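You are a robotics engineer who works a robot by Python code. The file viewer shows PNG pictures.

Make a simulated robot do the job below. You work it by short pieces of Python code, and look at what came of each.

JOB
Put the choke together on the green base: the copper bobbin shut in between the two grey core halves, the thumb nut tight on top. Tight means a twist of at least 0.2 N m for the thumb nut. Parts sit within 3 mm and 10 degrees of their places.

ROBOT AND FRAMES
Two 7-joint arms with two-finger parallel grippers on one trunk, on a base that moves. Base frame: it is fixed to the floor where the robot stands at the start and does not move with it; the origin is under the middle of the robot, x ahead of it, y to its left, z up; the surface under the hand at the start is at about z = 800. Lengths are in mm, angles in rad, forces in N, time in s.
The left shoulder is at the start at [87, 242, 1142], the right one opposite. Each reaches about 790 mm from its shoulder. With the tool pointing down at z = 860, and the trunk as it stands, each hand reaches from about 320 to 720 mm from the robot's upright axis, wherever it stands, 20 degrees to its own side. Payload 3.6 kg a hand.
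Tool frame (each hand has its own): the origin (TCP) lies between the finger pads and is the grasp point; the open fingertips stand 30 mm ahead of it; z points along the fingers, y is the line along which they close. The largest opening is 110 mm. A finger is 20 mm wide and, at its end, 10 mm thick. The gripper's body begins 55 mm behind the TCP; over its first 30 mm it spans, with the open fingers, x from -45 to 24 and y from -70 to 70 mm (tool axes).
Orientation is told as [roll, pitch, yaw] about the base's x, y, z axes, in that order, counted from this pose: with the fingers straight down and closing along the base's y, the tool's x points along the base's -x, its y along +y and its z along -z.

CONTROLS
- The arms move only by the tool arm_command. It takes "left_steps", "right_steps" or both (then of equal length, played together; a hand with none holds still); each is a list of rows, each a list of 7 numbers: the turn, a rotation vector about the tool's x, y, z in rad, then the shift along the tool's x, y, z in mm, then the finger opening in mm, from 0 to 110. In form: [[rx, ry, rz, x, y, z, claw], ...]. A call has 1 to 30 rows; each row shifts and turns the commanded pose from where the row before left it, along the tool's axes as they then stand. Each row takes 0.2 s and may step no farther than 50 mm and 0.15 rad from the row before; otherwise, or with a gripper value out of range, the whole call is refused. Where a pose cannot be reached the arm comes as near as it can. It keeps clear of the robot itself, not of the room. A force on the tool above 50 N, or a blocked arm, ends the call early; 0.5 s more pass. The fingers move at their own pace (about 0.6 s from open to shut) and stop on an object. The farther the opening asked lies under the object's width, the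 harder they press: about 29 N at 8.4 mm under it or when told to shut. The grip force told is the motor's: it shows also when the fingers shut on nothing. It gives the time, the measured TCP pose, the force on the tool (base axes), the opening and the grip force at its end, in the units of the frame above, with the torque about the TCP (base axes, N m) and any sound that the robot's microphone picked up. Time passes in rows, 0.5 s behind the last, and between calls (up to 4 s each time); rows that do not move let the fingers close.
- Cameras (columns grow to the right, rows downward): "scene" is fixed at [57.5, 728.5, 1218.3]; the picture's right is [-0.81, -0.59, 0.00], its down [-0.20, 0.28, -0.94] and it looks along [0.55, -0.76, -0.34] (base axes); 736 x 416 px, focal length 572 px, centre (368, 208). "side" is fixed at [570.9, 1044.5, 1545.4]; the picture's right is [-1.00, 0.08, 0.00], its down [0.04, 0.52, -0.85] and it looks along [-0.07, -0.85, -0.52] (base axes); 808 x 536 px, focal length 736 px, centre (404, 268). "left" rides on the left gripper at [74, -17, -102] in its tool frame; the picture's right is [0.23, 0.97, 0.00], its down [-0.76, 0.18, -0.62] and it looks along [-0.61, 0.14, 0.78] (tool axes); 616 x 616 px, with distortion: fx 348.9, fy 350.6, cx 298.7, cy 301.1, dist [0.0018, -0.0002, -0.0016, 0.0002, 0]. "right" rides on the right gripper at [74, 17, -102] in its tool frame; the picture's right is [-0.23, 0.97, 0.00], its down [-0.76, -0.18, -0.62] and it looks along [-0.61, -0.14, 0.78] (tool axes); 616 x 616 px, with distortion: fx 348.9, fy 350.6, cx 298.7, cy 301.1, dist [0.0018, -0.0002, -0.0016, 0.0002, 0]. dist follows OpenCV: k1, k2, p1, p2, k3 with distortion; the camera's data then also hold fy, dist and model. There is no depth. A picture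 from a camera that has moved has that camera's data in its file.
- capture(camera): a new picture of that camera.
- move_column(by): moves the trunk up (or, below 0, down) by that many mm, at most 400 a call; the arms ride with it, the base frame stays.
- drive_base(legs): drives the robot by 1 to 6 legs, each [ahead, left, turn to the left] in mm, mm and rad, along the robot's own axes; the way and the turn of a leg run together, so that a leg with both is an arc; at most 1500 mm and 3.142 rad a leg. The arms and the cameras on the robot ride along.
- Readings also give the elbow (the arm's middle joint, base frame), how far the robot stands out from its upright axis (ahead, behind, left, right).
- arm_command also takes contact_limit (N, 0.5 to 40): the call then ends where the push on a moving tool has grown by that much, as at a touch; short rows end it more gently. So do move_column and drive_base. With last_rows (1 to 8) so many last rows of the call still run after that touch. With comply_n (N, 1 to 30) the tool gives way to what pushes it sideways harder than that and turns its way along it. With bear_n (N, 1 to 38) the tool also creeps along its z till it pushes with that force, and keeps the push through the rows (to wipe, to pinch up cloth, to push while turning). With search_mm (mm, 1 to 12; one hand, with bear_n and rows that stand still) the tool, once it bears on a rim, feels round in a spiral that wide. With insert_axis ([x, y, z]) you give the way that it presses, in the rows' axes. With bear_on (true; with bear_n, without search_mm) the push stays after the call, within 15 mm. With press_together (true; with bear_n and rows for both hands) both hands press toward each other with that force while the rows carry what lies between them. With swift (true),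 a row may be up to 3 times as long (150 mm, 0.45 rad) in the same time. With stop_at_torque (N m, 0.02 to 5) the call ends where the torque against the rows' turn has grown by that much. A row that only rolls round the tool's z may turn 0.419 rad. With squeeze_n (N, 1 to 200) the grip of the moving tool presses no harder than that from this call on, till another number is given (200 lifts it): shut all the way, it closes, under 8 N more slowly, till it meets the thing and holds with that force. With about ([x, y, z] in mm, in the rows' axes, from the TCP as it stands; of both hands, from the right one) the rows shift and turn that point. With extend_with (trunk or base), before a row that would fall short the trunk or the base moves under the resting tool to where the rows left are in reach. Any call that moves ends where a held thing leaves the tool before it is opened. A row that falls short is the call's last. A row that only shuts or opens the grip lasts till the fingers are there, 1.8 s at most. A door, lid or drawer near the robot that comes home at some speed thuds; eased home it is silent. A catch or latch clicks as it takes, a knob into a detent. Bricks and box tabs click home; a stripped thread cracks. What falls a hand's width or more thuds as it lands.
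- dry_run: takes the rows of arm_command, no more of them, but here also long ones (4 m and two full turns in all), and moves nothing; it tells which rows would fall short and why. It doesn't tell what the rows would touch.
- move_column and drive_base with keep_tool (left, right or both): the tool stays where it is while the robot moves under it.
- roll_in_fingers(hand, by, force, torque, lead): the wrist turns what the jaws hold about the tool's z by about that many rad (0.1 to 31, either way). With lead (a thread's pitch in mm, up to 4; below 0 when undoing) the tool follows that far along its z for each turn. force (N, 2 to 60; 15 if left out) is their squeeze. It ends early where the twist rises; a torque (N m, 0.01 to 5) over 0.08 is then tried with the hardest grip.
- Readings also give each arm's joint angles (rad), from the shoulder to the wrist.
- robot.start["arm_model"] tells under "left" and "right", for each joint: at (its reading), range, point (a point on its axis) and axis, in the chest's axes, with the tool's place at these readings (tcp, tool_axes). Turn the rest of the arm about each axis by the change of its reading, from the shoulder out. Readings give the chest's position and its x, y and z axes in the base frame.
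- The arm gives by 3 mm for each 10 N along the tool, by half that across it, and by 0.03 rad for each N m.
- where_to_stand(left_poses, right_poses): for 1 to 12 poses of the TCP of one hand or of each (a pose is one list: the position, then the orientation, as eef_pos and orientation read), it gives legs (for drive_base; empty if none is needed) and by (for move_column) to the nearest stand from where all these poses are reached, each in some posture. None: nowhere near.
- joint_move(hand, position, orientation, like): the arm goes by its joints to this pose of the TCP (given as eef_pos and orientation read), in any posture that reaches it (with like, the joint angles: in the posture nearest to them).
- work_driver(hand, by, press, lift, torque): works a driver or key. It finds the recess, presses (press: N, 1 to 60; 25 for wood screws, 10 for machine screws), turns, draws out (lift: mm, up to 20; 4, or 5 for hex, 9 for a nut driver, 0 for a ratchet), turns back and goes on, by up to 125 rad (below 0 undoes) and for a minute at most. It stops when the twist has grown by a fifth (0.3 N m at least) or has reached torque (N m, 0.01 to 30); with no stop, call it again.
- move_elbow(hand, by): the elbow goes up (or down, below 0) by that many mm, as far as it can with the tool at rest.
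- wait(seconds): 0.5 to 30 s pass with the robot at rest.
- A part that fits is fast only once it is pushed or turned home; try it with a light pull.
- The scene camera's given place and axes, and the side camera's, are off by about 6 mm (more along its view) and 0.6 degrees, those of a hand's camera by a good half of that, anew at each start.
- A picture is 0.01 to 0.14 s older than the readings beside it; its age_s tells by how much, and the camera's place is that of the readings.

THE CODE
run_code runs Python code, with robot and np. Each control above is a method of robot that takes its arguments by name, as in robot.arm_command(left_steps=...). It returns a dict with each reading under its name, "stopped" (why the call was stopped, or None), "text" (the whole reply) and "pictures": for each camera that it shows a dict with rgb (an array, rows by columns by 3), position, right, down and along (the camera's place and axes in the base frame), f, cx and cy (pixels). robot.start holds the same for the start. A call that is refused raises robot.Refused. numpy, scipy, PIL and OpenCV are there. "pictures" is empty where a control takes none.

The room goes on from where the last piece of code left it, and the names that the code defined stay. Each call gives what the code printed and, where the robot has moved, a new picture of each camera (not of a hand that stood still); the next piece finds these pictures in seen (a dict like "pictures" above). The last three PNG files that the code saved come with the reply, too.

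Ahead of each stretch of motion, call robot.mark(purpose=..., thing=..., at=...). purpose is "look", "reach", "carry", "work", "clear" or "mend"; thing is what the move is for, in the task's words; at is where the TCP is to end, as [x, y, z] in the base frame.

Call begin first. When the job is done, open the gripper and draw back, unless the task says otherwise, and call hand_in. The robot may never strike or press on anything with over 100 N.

Request:
begin()

```text
The code runs in /workdir/runs/start0.
t: 0.0
left_eef_pos: [396.1, 247.2, 1145.4]
left_orientation: [0.0, -0.002, 0.004]
left_force: [-0.2, -0.3, -0.2]
left_ft_torque: [-0.02, -0.03, 0.0]
left_opening: 109.8
left_finger_force: 0.2
left_joint angles: [2.566, 0.956, -1.869, 2.04, 2.861, -2.107, 1.777]
left_elbow: [233.5, 480.5, 1283.0]
right_eef_pos: [446.9, -77.6, 1127.9]
right_orientation: [-0.001, 0.001, 0.0]
right_force: [0.7, 0.1, 0.2]
right_ft_torque: [-0.05, 0.0, 0.0]
right_opening: 110.0
right_finger_force: 0.0
right_joint angles: [2.325, 0.431, -1.712, 1.738, -1.679, 1.941, -2.496]
right_elbow: [334.4, -347.0, 1297.4]
trunk travel left (down, up): [-259.0, 504.0]
robot x, y, heading: [-0.2, 1.8, -0.004]
stands out: [505.0, 270.0, 551.0, 408.0]
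chest position: [66.3, 0.5, 1146.5]
chest axes: [[0.9823, 0.0, -0.1872], [0.0, 1.0, -0.0001], [0.1872, 0.0001, 0.9823]]
at 0 s; pictures: scene, right, left, side
```

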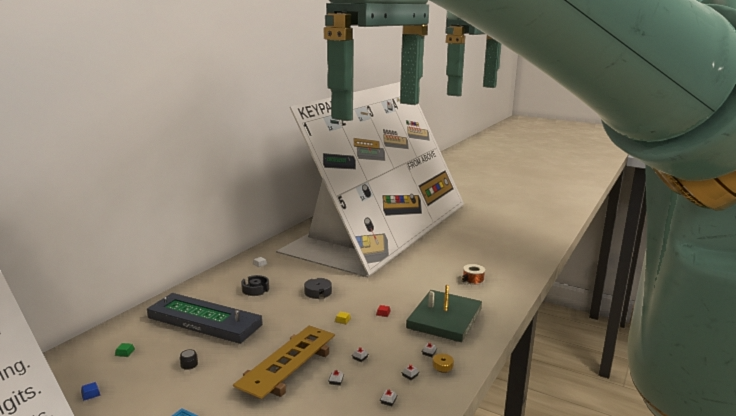

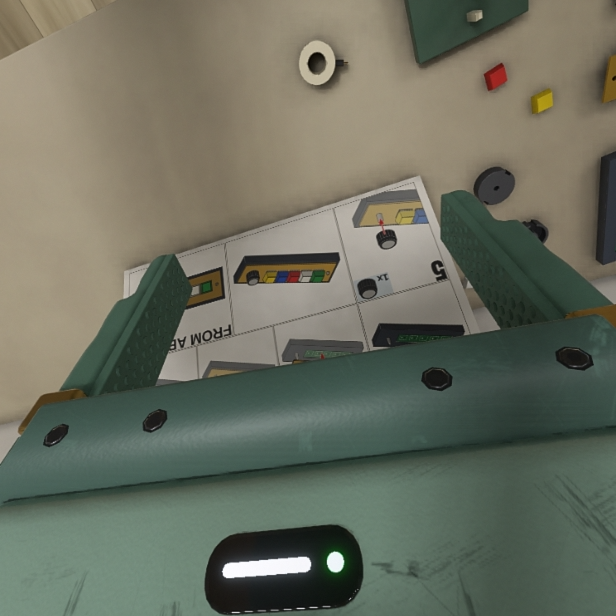

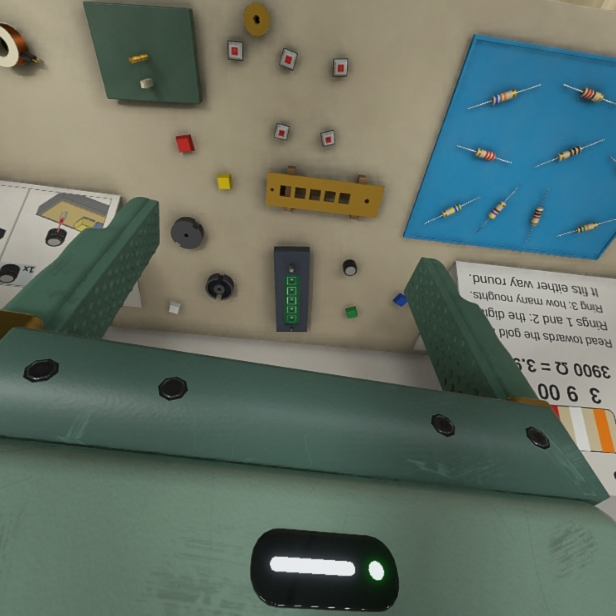

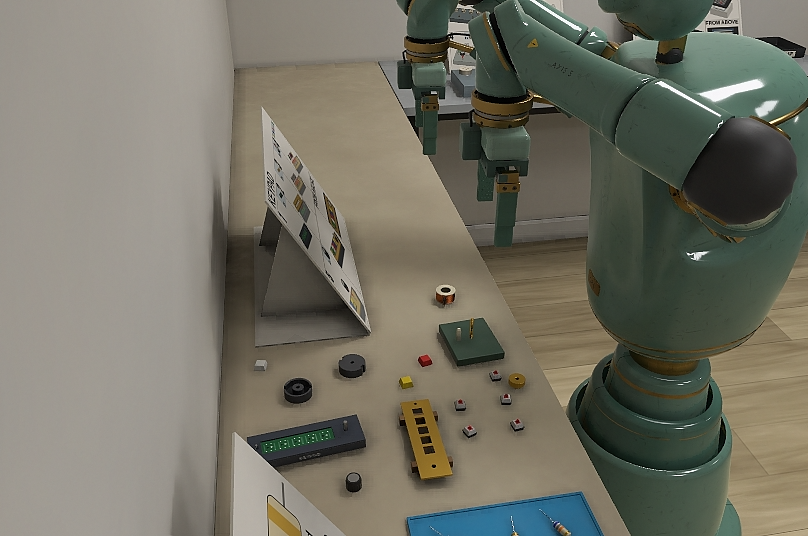

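```python
from PIL import Image
import cv2, json
P=robot.start['pictures']
for k,v in P.items():
    print(k,{a:(b if a!='rgb' else b.shape) for a,b in v.items()})
print({k:v for k,v in robot.start.items() if k not in('pictures','text')})
def crop(pic,x0,y0,x1,y1,s,name):
    im=Image.fromarray(pic['rgb'][y0:y1,x0:x1]).resize(((x1-x0)*s,(y1-y0)*s),Image.BICUBIC); im.save(name)
crop(P['scene'],220,240,500,400,5,'a.png')
crop(P['side'],260,270,540,420,5,'b.png')
crop(P['left'],0,0,300,320,4,'c.png')
```

```text
scene {'position': array([  57.5,  728.5, 1218.3]), 'right': array([-0.8101, -0.5863,  0.    ]), 'down': array([-0.2003,  0.2767, -0.9398]), 'along': array([ 0.5511, -0.7613, -0.3416]), 'f': 571.5, 'cx': 368.0, 'cy': 208.0, 'age_s': 0.114, 'rgb': (416, 736, 3)}
right {'position': array([ 373. ,  -61. , 1230.2]), 'right': array([2.272e-01, 9.739e-01, 2.000e-04]), 'down': array([ 0.7618, -0.1778,  0.6229]), 'along': array([ 0.6066, -0.1413, -0.7823]), 'f': 348.9, 'cx': 298.7, 'cy': 301.1, 'fy': 350.6, 'dist': array([ 0.0018, -0.0002, -0.0016,  0.0002,  0.    ]), 'model': 'radial', 'age_s': 0.114, 'rgb': (616, 616, 3)}
left {'position': array([ 321.4,  228.7, 1247.9]), 'right': array([-2.295e-01,  9.733e-01,  1.000e-04]), 'down': array([0.7609, 0.1794, 0.6235]), 'along': array([ 0.6069,  0.1431, -0.7818]), 'f': 348.9, 'cx': 298.7, 'cy': 301.1, 'fy': 350.6, 'dist': array([ 0.0018, -0.0002, -0.0016,  0.0002,  0.    ]), 'model': 'radial', 'age_s': 0.117, 'rgb': (616, 616, 3)}
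side {'position': array([ 570.9, 1044.5, 1545.4]), 'right': array([-0.9967,  0.0817,  0.    ]), 'down': array([ 0.0425,  0.5184, -0.8541]), 'along': array([-0.0697, -0.8513, -0.5201]), 'f': 736.3, 'cx': 404.0, 'cy': 268.0, 'age_s': 0.136, 'rgb': (536, 808, 3)}
{'stopped': None, 't': 0.0, 'left_eef_pos': [396.1, 247.2, 1145.4], 'left_orientation': [0.0, -0.002, 0.004], 'left_force': [-0.2, -0.3, -0.2], 'left_ft_torque': [-0.02, -0.03, 0.0], 'left_opening': 109.8, 'left_finger_force': 0.2, 'left_joint angles': [2.566, 0.956, -1.869, 2.04, 2.861, -2.107, 1.777], 'left_elbow': [233.5, 480.5, 1283.0], 'right_eef_pos': [446.9, -77.6, 1127.9], 'right_orientation': [-0.001, 0.001, 0.0], 'right_force': [0.7, 0.1, 0.2], 'right_ft_torque': [-0.05, 0.0, 0.0], 'right_opening': 110.0, 'right_finger_force': 0.0, 'right_joint angles': [2.325, 0.431, -1.712, 1.738, -1.679, 1.941, -2.496], 'right_elbow': [334.4, -347.0, 1297.4], 'trunk travel left (down, up)': [-259.0, 504.0], 'robot x, y, heading': [-0.2, 1.8, -0.004], 'stands out': [505.0, 270.0, 551.0, 408.0], 'chest position': [66.3, 0.5, 1146.5], 'chest axes': [[0.9823, 0.0, -0.1872], [0.0, 1.0, -0.0001], [0.1872, 0.0001, 0.9823]], 'arm_model': {'left': {'at': [2.56511, 0.95696, -1.86837, 2.04064, 2.8599, -2.10626, 1.77587], 'range': [[-1.15192, 2.96706], [-0.40143, 2.56563], [-2.56563, 2.56563], [0.03491, 2.51327], [-2.86234, 2.86234], [-2.86234, 2.86234], [-3.00197, 3.00197]], 'point': [[19.3, 173.6, 0.2], [19.3, 241.6, 0.2], [48.7, 318.1, 45.4], [136.8, 480.6, 165.4], [195.9, 415.2, 205.1], [285.4, 246.6, 248.8], [295.7, 246.5, 194.8]], 'axis': [[0.0, -1.0, -0.0001], [-0.8387, -0.0001, 0.5446], [-0.3137, -0.8174, -0.4831], [0.6712, 0.169, -0.7217], [-0.4568, 0.8611, -0.2232], [-0.9273, 0.1747, 0.331], [-0.1887, 0.0007, 0.982]], 'slides':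 [False, False, False, False, False, False, False], 'tcp': [321.2, 246.4, 62.2], 'tool_axes': [[-0.982, -0.0024, -0.1887], [-0.0022, 1.0, -0.0011], [0.1887, -0.0007, -0.982]]}, 'right': {'at': [2.32513, 0.43075, -1.7113, 1.73922, -1.67953, 1.94028, -2.49565], 'range': [[-1.15192, 2.96706], [-0.40143, 2.56563], [-2.56563, 2.56563], [0.03491, 2.51327], [-2.86234, 2.86234], [-2.86234, 2.86234], [-3.00197, 3.00197]], 'point': [[19.3, -173.8, 0.2], [19.3, -241.8, 0.2], [81.3, -280.9, 58.4], [237.4, -345.8, 199.7], [284.2, -265.3, 225.3], [339.2, -77.8, 239.9], [349.4, -77.8, 185.9]], 'axis': [[0.0, -1.0, -0.0001], [0.6852, 0.0001, -0.7284], [0.6619, -0.4175, 0.6226], [-0.6358, 0.1272, 0.7613], [0.2805, 0.957, 0.0744], [-0.419, 0.6912, -0.5888], [0.1868, 0.0, -0.9824]], 'slides': [False, False, False, False, False, False, False], 'tcp': [374.7, -77.8, 53.2], 'tool_axes': [[-0.9824, -0.0005, -0.1868], [-0.0005, 1.0, -0.0001], [0.1868, 0.0, -0.9824]]}}}
at 0 s; pictures: a.png, b.png, c.png
```

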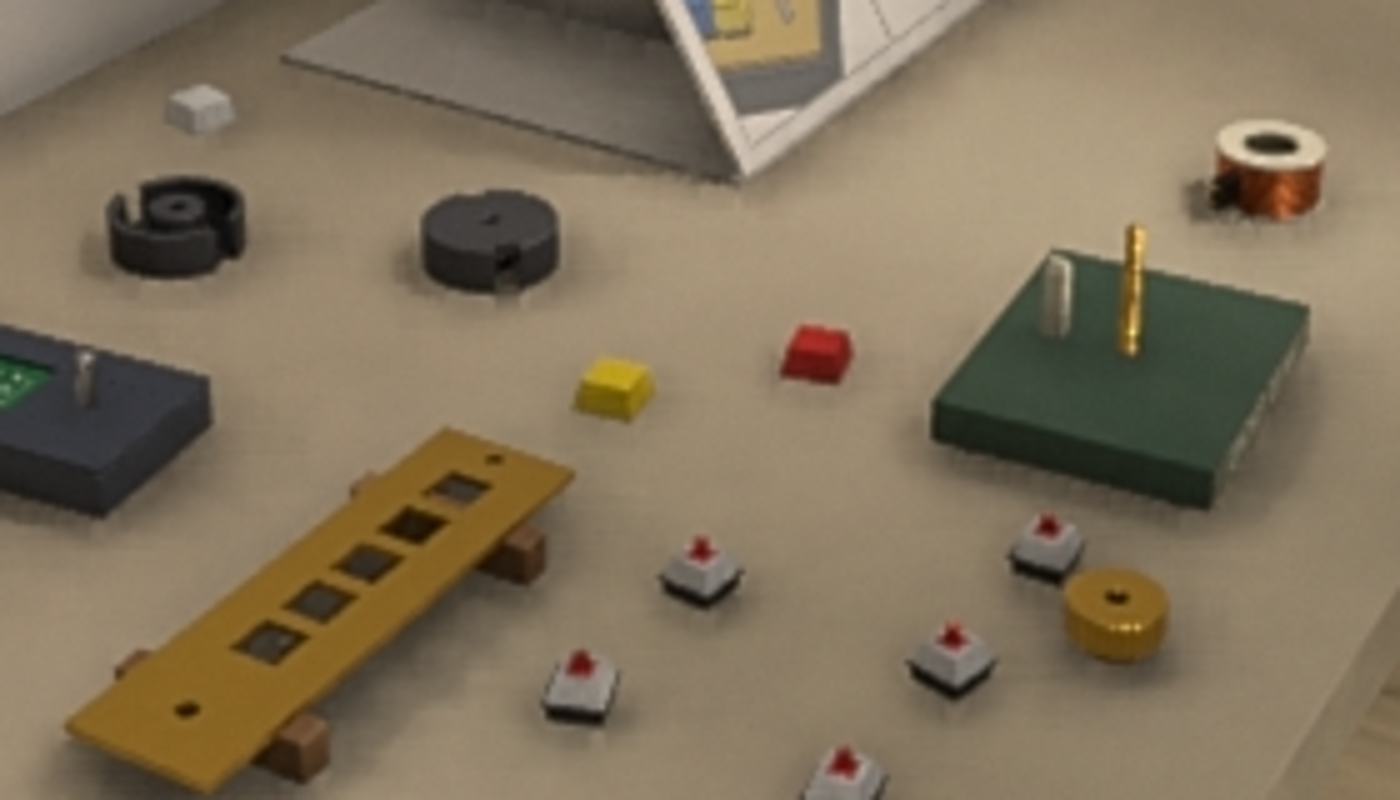

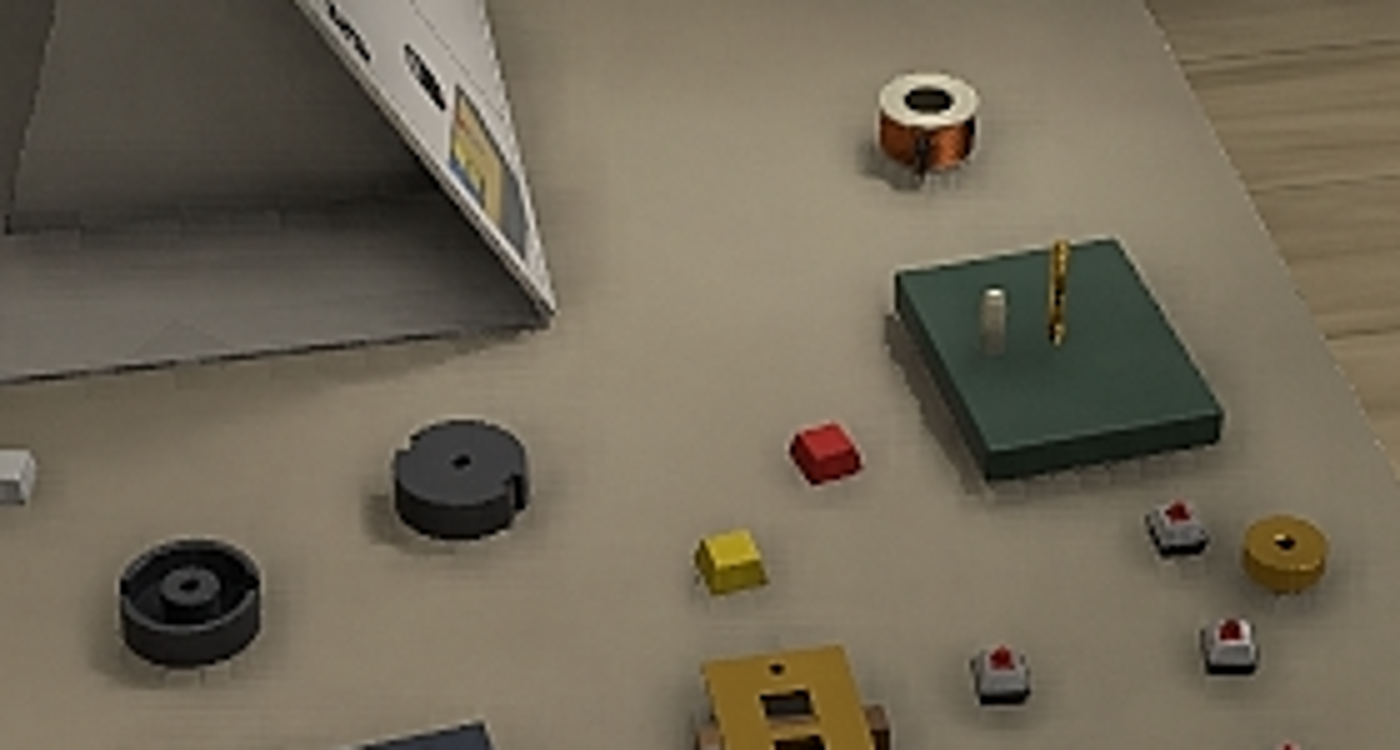

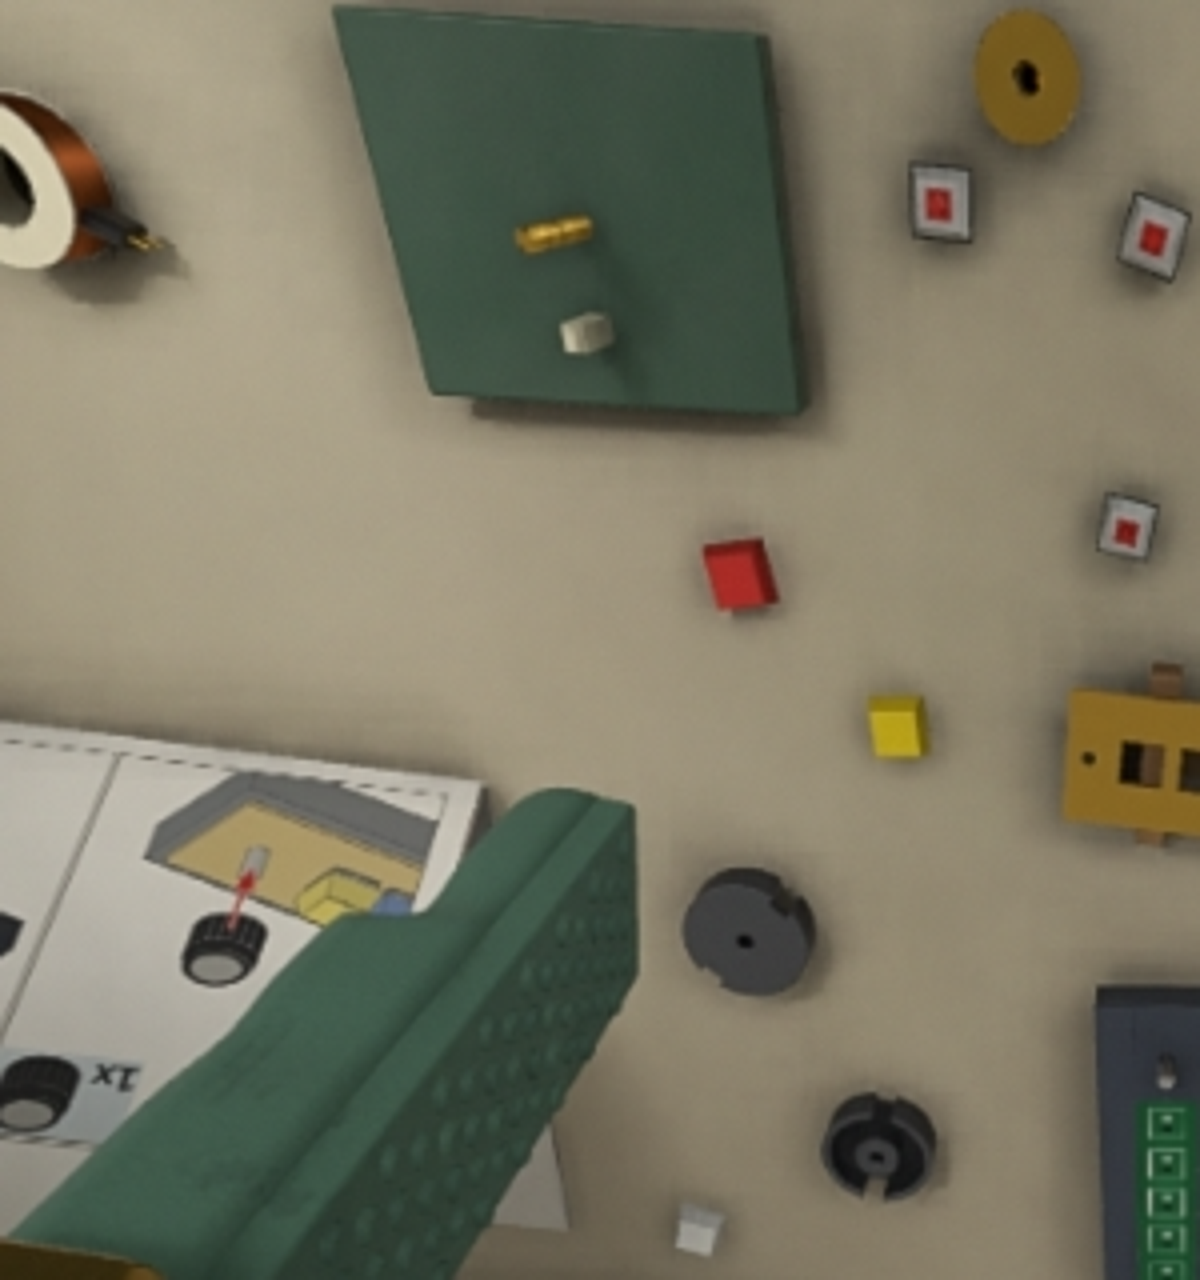

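```python
from scipy.spatial.transform import Rotation as Rot
def ray(p,u,v):
    fy=p.get('fy',p['f'])
    if 'dist' in p:
        K=np.array([[p['f'],0,p['cx']],[0,fy,p['cy']],[0,0,1.]])
        x,y=cv2.undistortPoints(np.array([[[u,v]]],float),K,np.array(p['dist'],float))[0,0]
    else: x,y=(u-p['cx'])/p['f'],(v-p['cy'])/fy
    d=x*np.array(p['right'])+y*np.array(p['down'])+np.array(p['along'])
    return np.array(p['position'],float),d/np.linalg.norm(d)
def onz(p,u,v,z):
    o,d=ray(p,u,v); return o+d*(z-o[2])/d[2]
def proj(p,X):
    X=np.atleast_2d(X)-np.array(p['position'])
    z=X@np.array(p['along']); x=X@np.array(p['right'])/z; y=X@np.array(p['down'])/z
    if 'dist' in p:
        k1,k2,p1,p2,k3=p['dist']; r2=x*x+y*y; c=1+k1*r2+k2*r2*r2
        x,y=x*c+2*p1*x*y+p2*(r2+2*x*x), y*c+p1*(r2+2*y*y)+2*p2*x*y
    return np.stack([p['cx']+p['f']*x,p['cy']+p.get('fy',p['f'])*y],1)
def tri(obs):
    A=np.zeros((3,3));b=np.zeros(3)
    for p,u,v in obs:
        o,d=ray(p,u,v);M=np.eye(3)-np.outer(d,d);A+=M;b+=M@o
    X=np.linalg.solve(A,b)
    return X,[np.round(proj(p,X)[0]-[u,v],1).tolist() for p,u,v in obs]
def avgcap(c,n=6):
    ps=[robot.capture(camera=c)['pictures'][c] for i in range(n)]
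    p=dict(ps[-1]); p['rgb']=np.clip(np.mean([q['rgb'].astype(float) for q in ps],0)+.5,0,255).astype(np.uint8); return p
def crop(pic,x0,y0,x1,y1,s,name,g=1.0):
    a=pic['rgb'][y0:y1,x0:x1]
    if g!=1: a=(255*(a/255.)**g).astype(np.uint8)
    im=Image.fromarray(a).resize((a.shape[1]*s,a.shape[0]*s),Image.BICUBIC)
    if name: im.save(name)
    return im
def mont(ims,name):
    W=sum(i.width for i in ims);H=max(i.height for i in ims);o=Image.new('RGB',(W,H));x=0
    for i in ims:o.paste(i,(x,0));x+=i.width
    o.save(name)
A0={c:avgcap(c) for c in ['scene','side','left','right']}
S,D,L,R=[A0[c] for c in ['scene','side','left','right']]
f=lambda x,y:(220+x/5-.5,240+y/5-.5); g=lambda x,y:(260+x/5-.5,270+y/5-.5); h=lambda x,y:(x/4-.5,y/4-.5)
pts={'lower post':[f(180,206),g(189,584),h(876,1157)],'upper hole':[f(491,219),g(461,461),h(745,941)],'nut':[f(1117,597),g(1285,543),h(1026,76)],
'stud top':[f(1135,227),g(1061,243),h(524,240)],'stud bot':[f(1129,350),g(1057,342),h(586,228)],'key top':[f(1058,259),g(994,291),h(572,337)],
'base c1':[f(934,403),g(989,452),h(799,412)],'base c2':[f(1214,472),g(1222,410),h(762,35)],'base c3':[f(1310,307),g(1114,238),h(334,6)],'base c4':[f(1054,249),g(896,273),h(431,393)]}
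for k,v in pts.items():
    print(k,*tri([(S,*v[0]),(D,*v[1]),(L,*v[2])]))
print('bob',tri([(S,*f(1271,143)),(D,*g(928,99)),(R,317,63)]))
mont([crop(L,165,210,210,255,14,None,.6),crop(L,197,264,242,309,14,None,.6)],'a.png')
mont([crop(R,290,30,360,100,10,None,.7),crop(R,465,155,535,225,10,None,.6)],'b.png')
mont([crop(S,235,265,275,305,12,None,.6),crop(S,298,268,338,308,12,None,.6),crop(S,452,255,492,295,12,None,.7)],'c.png')
```

```text
lower post [662.96796557 183.14142522 813.48800826] [[2.5, -3.0], [-1.1, 3.0], [0.9, -0.1]]
upper hole [580.58094111 130.93183637 812.90078603] [[2.7, -3.4], [-1.3, 3.2], [1.2, -0.2]]
nut [329.70700969 189.16382607 810.48574897] [[3.2, -4.3], [-1.1, 3.6], [1.3, 0.3]]
stud top [384.63688603  83.07230323 850.77023021] [[2.8, -4.3], [-1.6, 3.6], [1.5, -0.7]]
stud bot [384.25713806  84.34180732 812.20381869] [[2.5, -4.1], [-1.5, 3.3], [1.3, -1.0]]
key top [405.85839777  87.80662366 836.02888663] [[2.8, -4.2], [-1.1, 3.7], [1.1, 0.2]]
base c1 [414.18443536 139.47445222 811.46588265] [[2.8, -4.3], [-1.2, 3.7], [1.1, -0.3]]
base c2 [336.39865059 125.97766462 811.98324243] [[2.6, -4.7], [-0.9, 4.1], [0.6, -0.3]]
base c3 [354.78395467  26.99397847 810.62166408] [[2.9, -4.5], [-1.2, 3.9], [1.3, 0.1]]
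base c4 [432.40256913  41.94371222 811.75157107] [[2.8, -4.3], [-1.5, 3.6], [1.5, -0.6]]
bob (array([407.84882689, -51.20994699, 818.38620496]), [[1.6, -4.4], [-0.5, 4.3], [-0.5, -0.5]])
at 0 s; pictures: a.png, b.png, c.png
```

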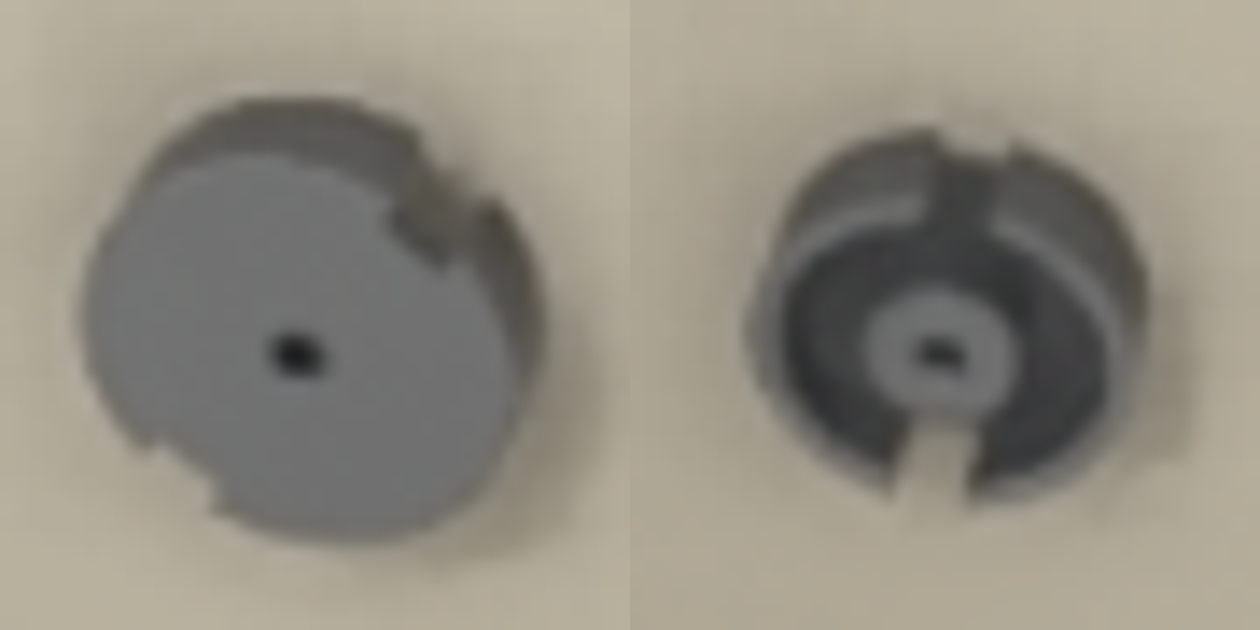

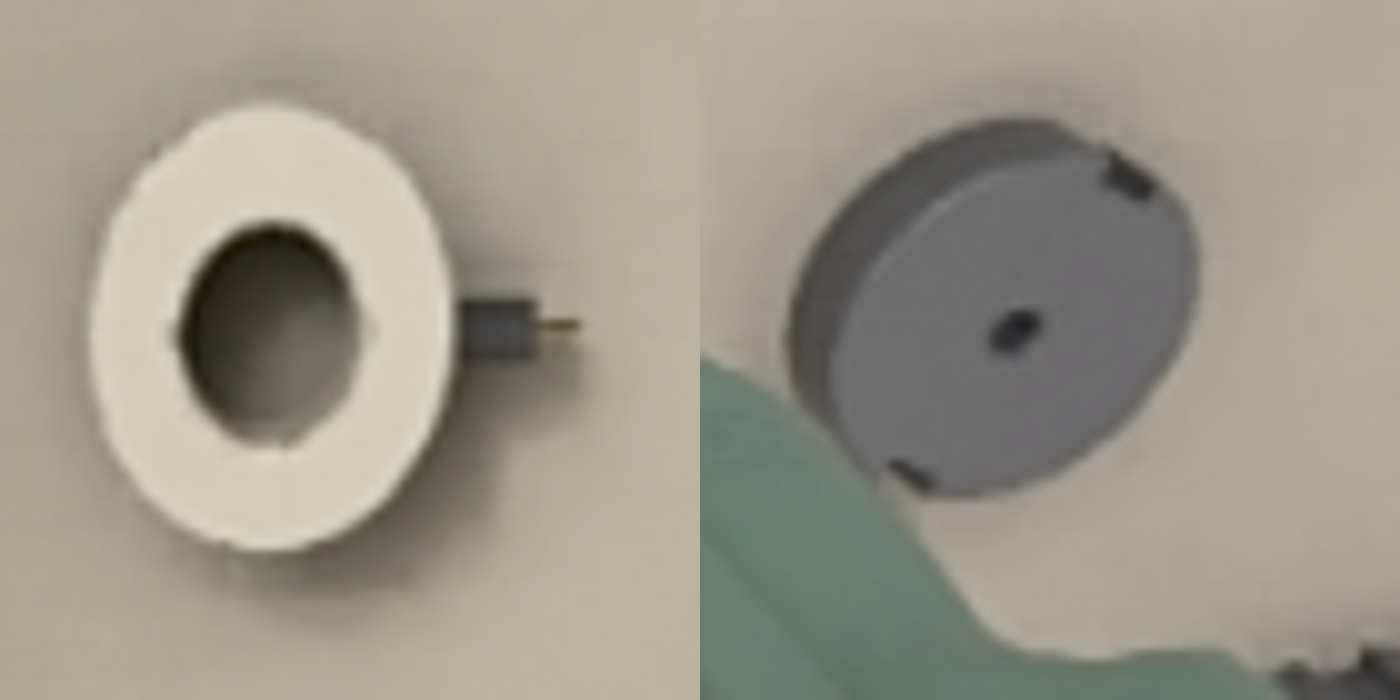

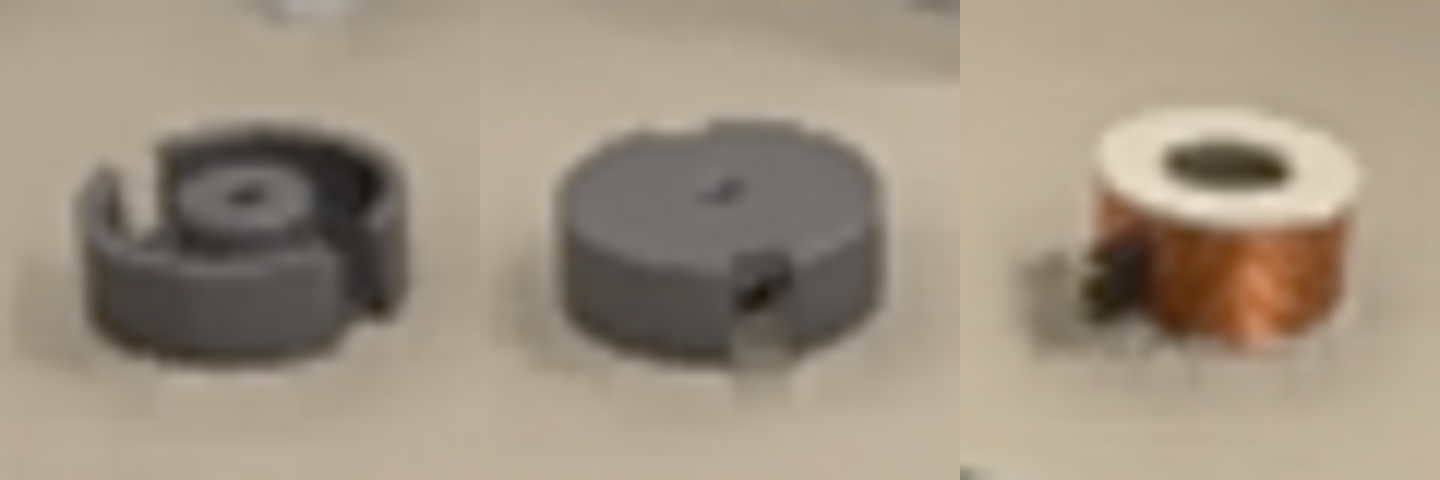

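```python
crop(R,380,0,616,280,5,'a.png')
crop(S,260,70,480,290,5,'b.png')
crop(D,200,90,420,360,4,'c.png')
```

```text
at 0 s; pictures: a.png, b.png, c.png
```

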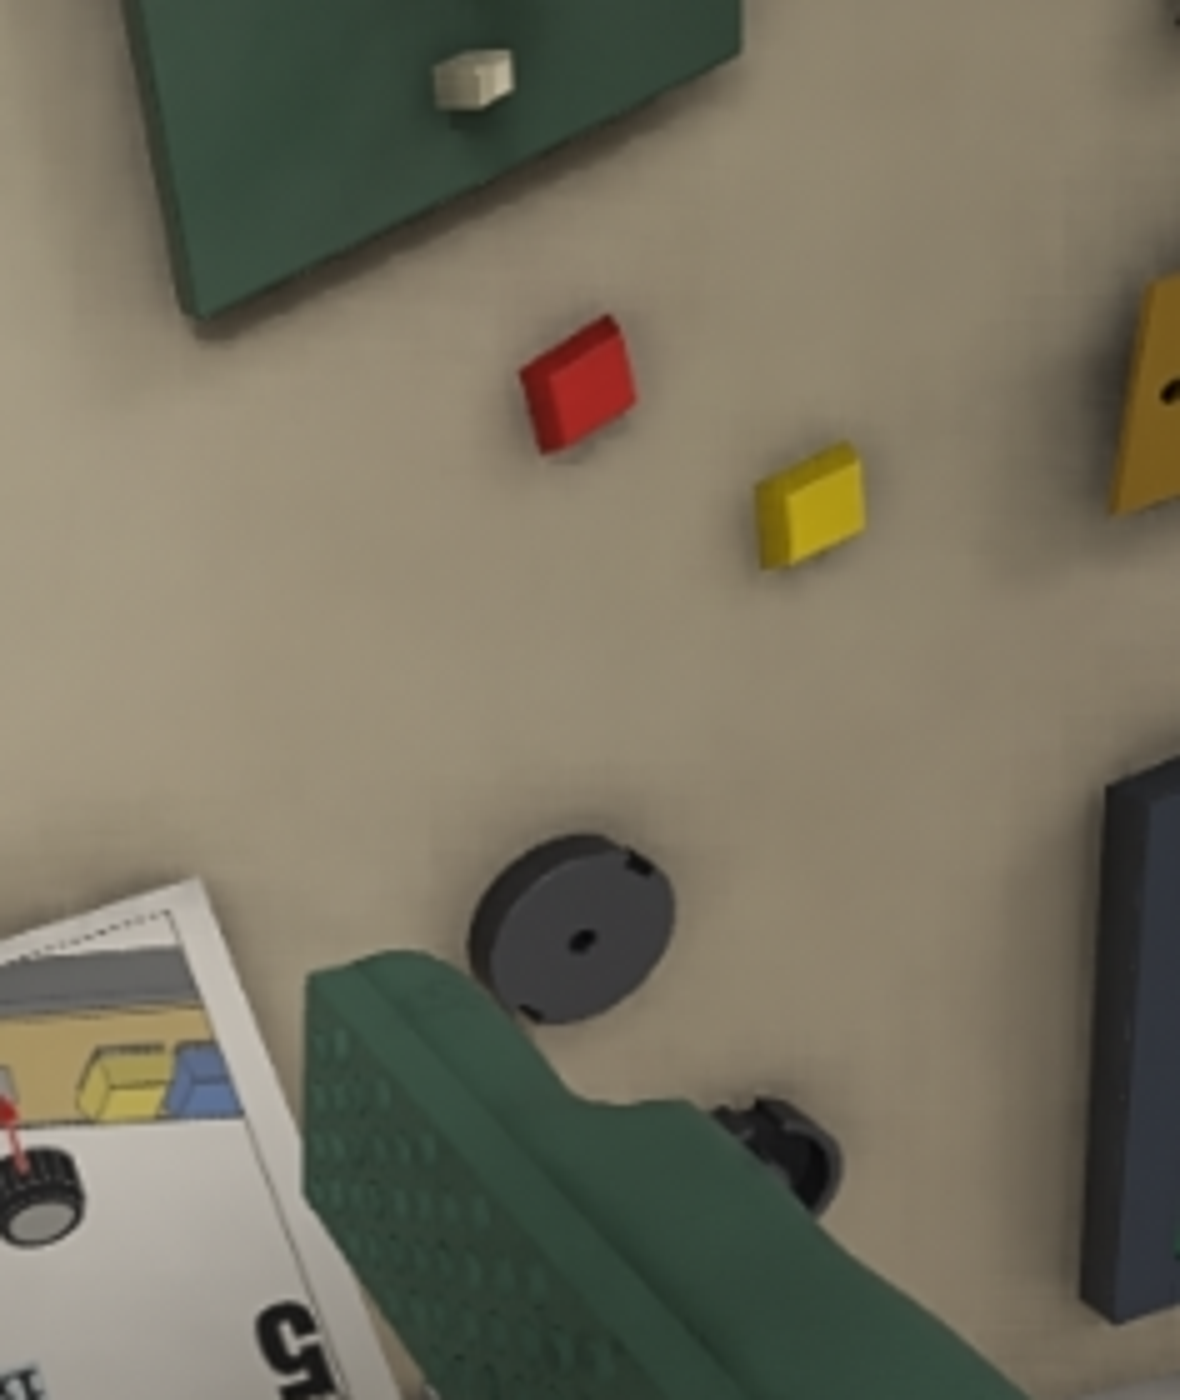

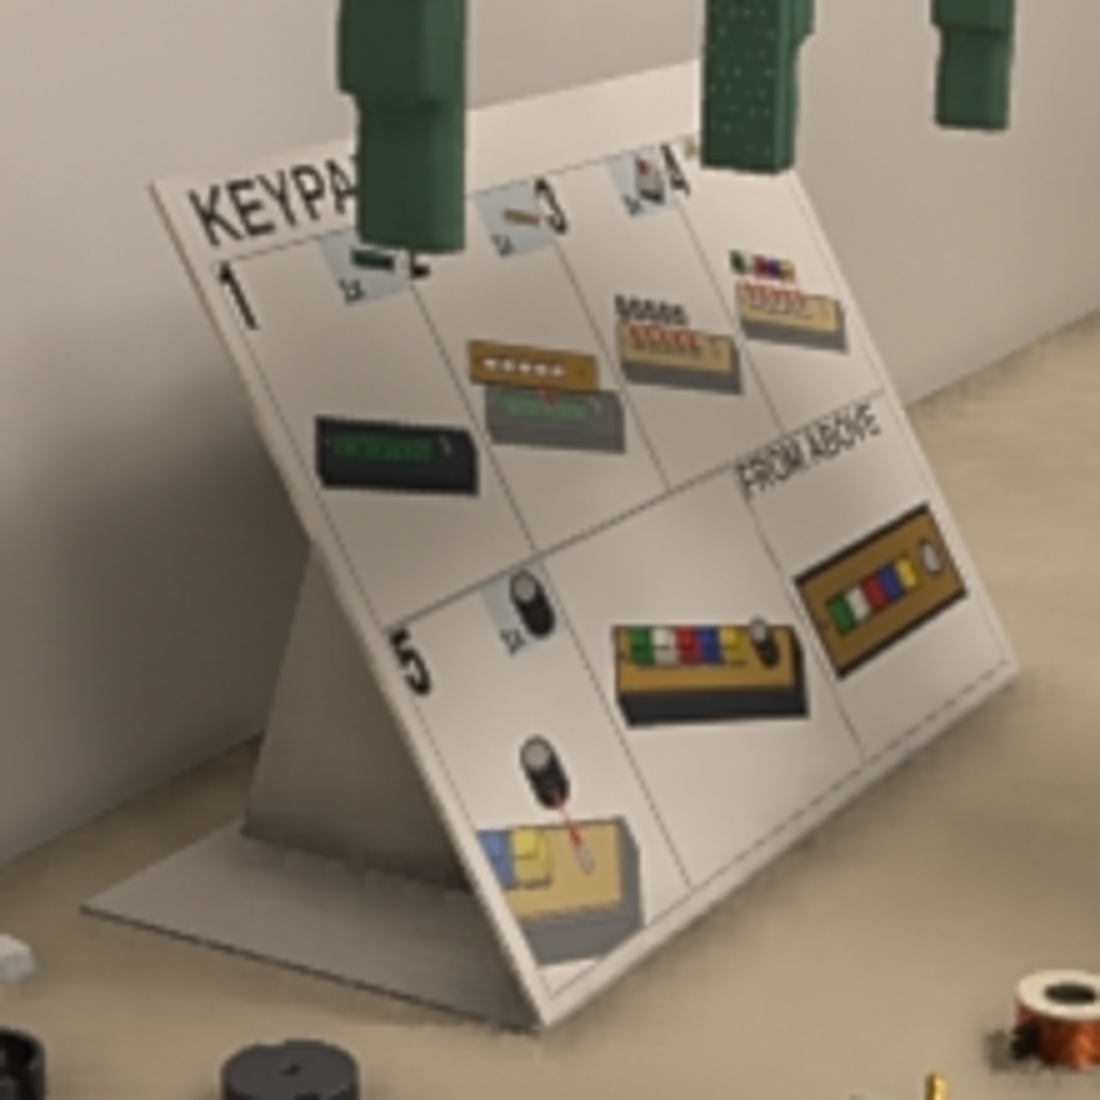

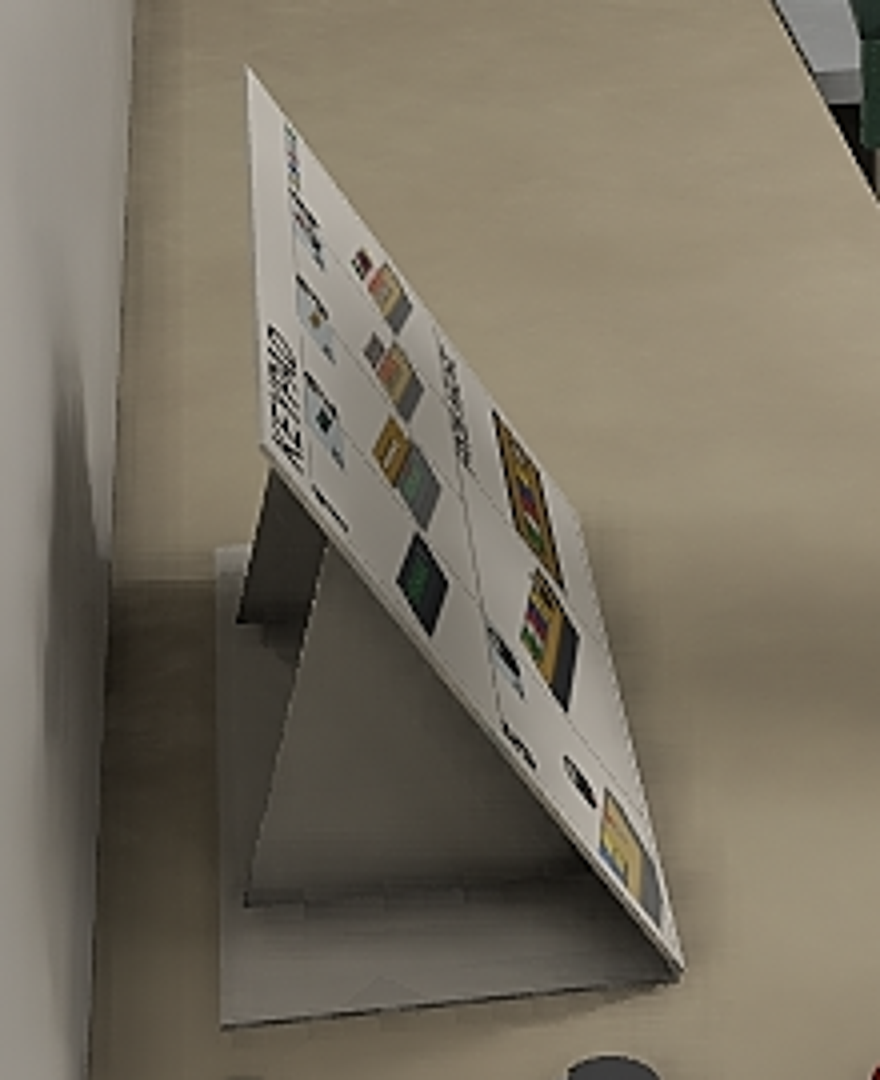

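```python
f2=lambda x,y:(260+x/5-.5,70+y/5-.5); g2=lambda x,y:(200+x/4-.5,90+y/4-.5); r2=lambda x,y:(380+x/5-.5,y/5-.5)
print('card top near',tri([(S,*f2(152,180)),(D,*g2(262,446))]))
print('card bot near',tri([(S,*f2(545,1028)),(D,*g2(684,968)),(R,*r2(198,878))]))
print('card foot',tri([(S,*f2(80,908)),(D,*g2(220,1026))]))
print('card bot far',tri([(S,*f2(1018,670)),(D,*g2(580,517))]))
print('wall',onz(D,*g2(92,1000),800),onz(D,*g2(132,100),800))
# slots
a=lambda x,y:(165+x/14-.5,210+y/14-.5); b=lambda x,y:(197+(x-630)/14-.5,264+y/14-.5)
def ang(p,q): return np.degrees(np.arctan2(q[1]-p[1],q[0]-p[0]))
p,q=onz(L,*a(416,245),813),onz(L,*a(190,460),813); print('upper',p,q,ang(p,q),np.linalg.norm(p-q))
p,q=onz(L,*b(958,207),813),onz(L,*b(930,497),813); print('lower',p,q,ang(p,q),np.linalg.norm(p-q))
c=lambda x,y:(290+x/10-.5,30+y/10-.5)
p,q=onz(R,*c(268,100),819),onz(R,*c(268,550),819);print('bob dia',np.linalg.norm(p-q))
p,q=onz(R,*c(268,220),819),onz(R,*c(268,450),819);print('bob hole',np.linalg.norm(p-q),(p+q)/2)
p,q=onz(R,*c(460,330),813),onz(R,*c(580,325),813);print('tail',p,q,ang(p,q))
R0=np.diag([-1.,1,-1])
def Rof(o): return Rot.from_euler('xyz',o).as_matrix()@R0
st=robot.start
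for hand,p in(('left',L),('right',R)):
    T=np.array(st[hand+'_eef_pos']);Rm=Rof(st[hand+'_orientation'])
    print(hand,'cam in tool',Rm.T@(p['position']-T),Rm.T@p['right'],Rm.T@p['down'],Rm.T@p['along'])
    for sy in(-1,1):
        for sx in(1,-1): print(sx,sy,[np.round(proj(c_,T+Rm@[10*sx,55*sy,30])[0],1) for c_ in (p,S,D)])
mont([crop(L,120,185,180,265,10,None,.7),crop(L,395,245,455,325,10,None,.7)],'a.png')
mont([crop(R,145,240,205,320,10,None,.7),crop(R,425,175,485,255,10,None,.7)],'b.png')
mont([crop(S,320,60,510,130,6,None,.7),crop(D,410,120,530,260,5,None,.7)],'c.png')
```

```text
card top near (array([ 695.96424801,   56.93739961, 1063.10240729]), [[1.1, -2.2], [-0.6, 2.6]])
card bot near (array([546.19707702,  47.54595791, 805.42789113]), [[1.6, -4.5], [-0.4, 4.5], [-0.3, -0.6]])
card foot (array([737.2920555 ,  66.15488116, 802.63244289]), [[1.6, -3.2], [-0.4, 3.9]])
card bot far (array([ 585.81429227, -368.86102263,  802.06605356]), [[1.9, -3.7], [-0.9, 4.2]])
wall [793.53684334  29.56246899 800.        ] [  905.6191086  -1087.70106232   800.        ]
upper [566.64203841 140.12724551 813.        ] [595.75131564 119.14517248 813.        ] -35.78420055607319 35.8831075853727
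lower [643.62005525 182.02181709 813.        ] [684.34388168 182.58781945 813.        ] 0.796277299854479 40.727759553111945
bob dia 36.06419851808255
bob hole 18.47245535070381 [408.2556619  -51.51543308 819.        ]
tail [412.54240211 -32.76088827 813.        ] [414.84610183 -21.13875597 813.        ] 78.78835160477144
left cam in tool [  74.56825279  -18.2010528  -102.6493417 ] [ 2.25604323e-01  9.74210211e-01 -5.51209448e-04] [-0.76285699  0.17635497 -0.62197553] [-0.60590273  0.14067126  0.78301337]
1 -1 [array([170.7, 199.8]), array([411.9, 100.5]), array([491.5, 204.9])]
-1 -1 [array([170.6, 243.7]), array([396.6,  98.7]), array([476.3, 205.5])]
1 1 [array([427.8, 254.5]), array([351., 116.]), array([508.9, 246.5])]
-1 1 [array([408.8, 290.3]), array([334.5, 113.7]), array([492.1, 247.1])]
right cam in tool [  74.00226303   16.49776567 -102.24259775] [-0.22719969  0.97389909 -0.0014011 ] [-0.76117672 -0.17842357 -0.62348338] [-0.607382   -0.14051824  0.78183392]
1 -1 [array([172. , 252.7]), array([492.6,  81.1]), array([426.1, 129.7])]
-1 -1 [array([191.1, 288.8]), array([481. ,  80.1]), array([414.4, 130. ])]
1 1 [array([431.1, 196.8]), array([460.5,  89.4]), array([433.7, 155. ])]
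-1 1 [array([430.9, 241.2]), array([448.2,  88.2]), array([421. , 155.4])]
at 0 s; pictures: a.png, b.png, c.png
```

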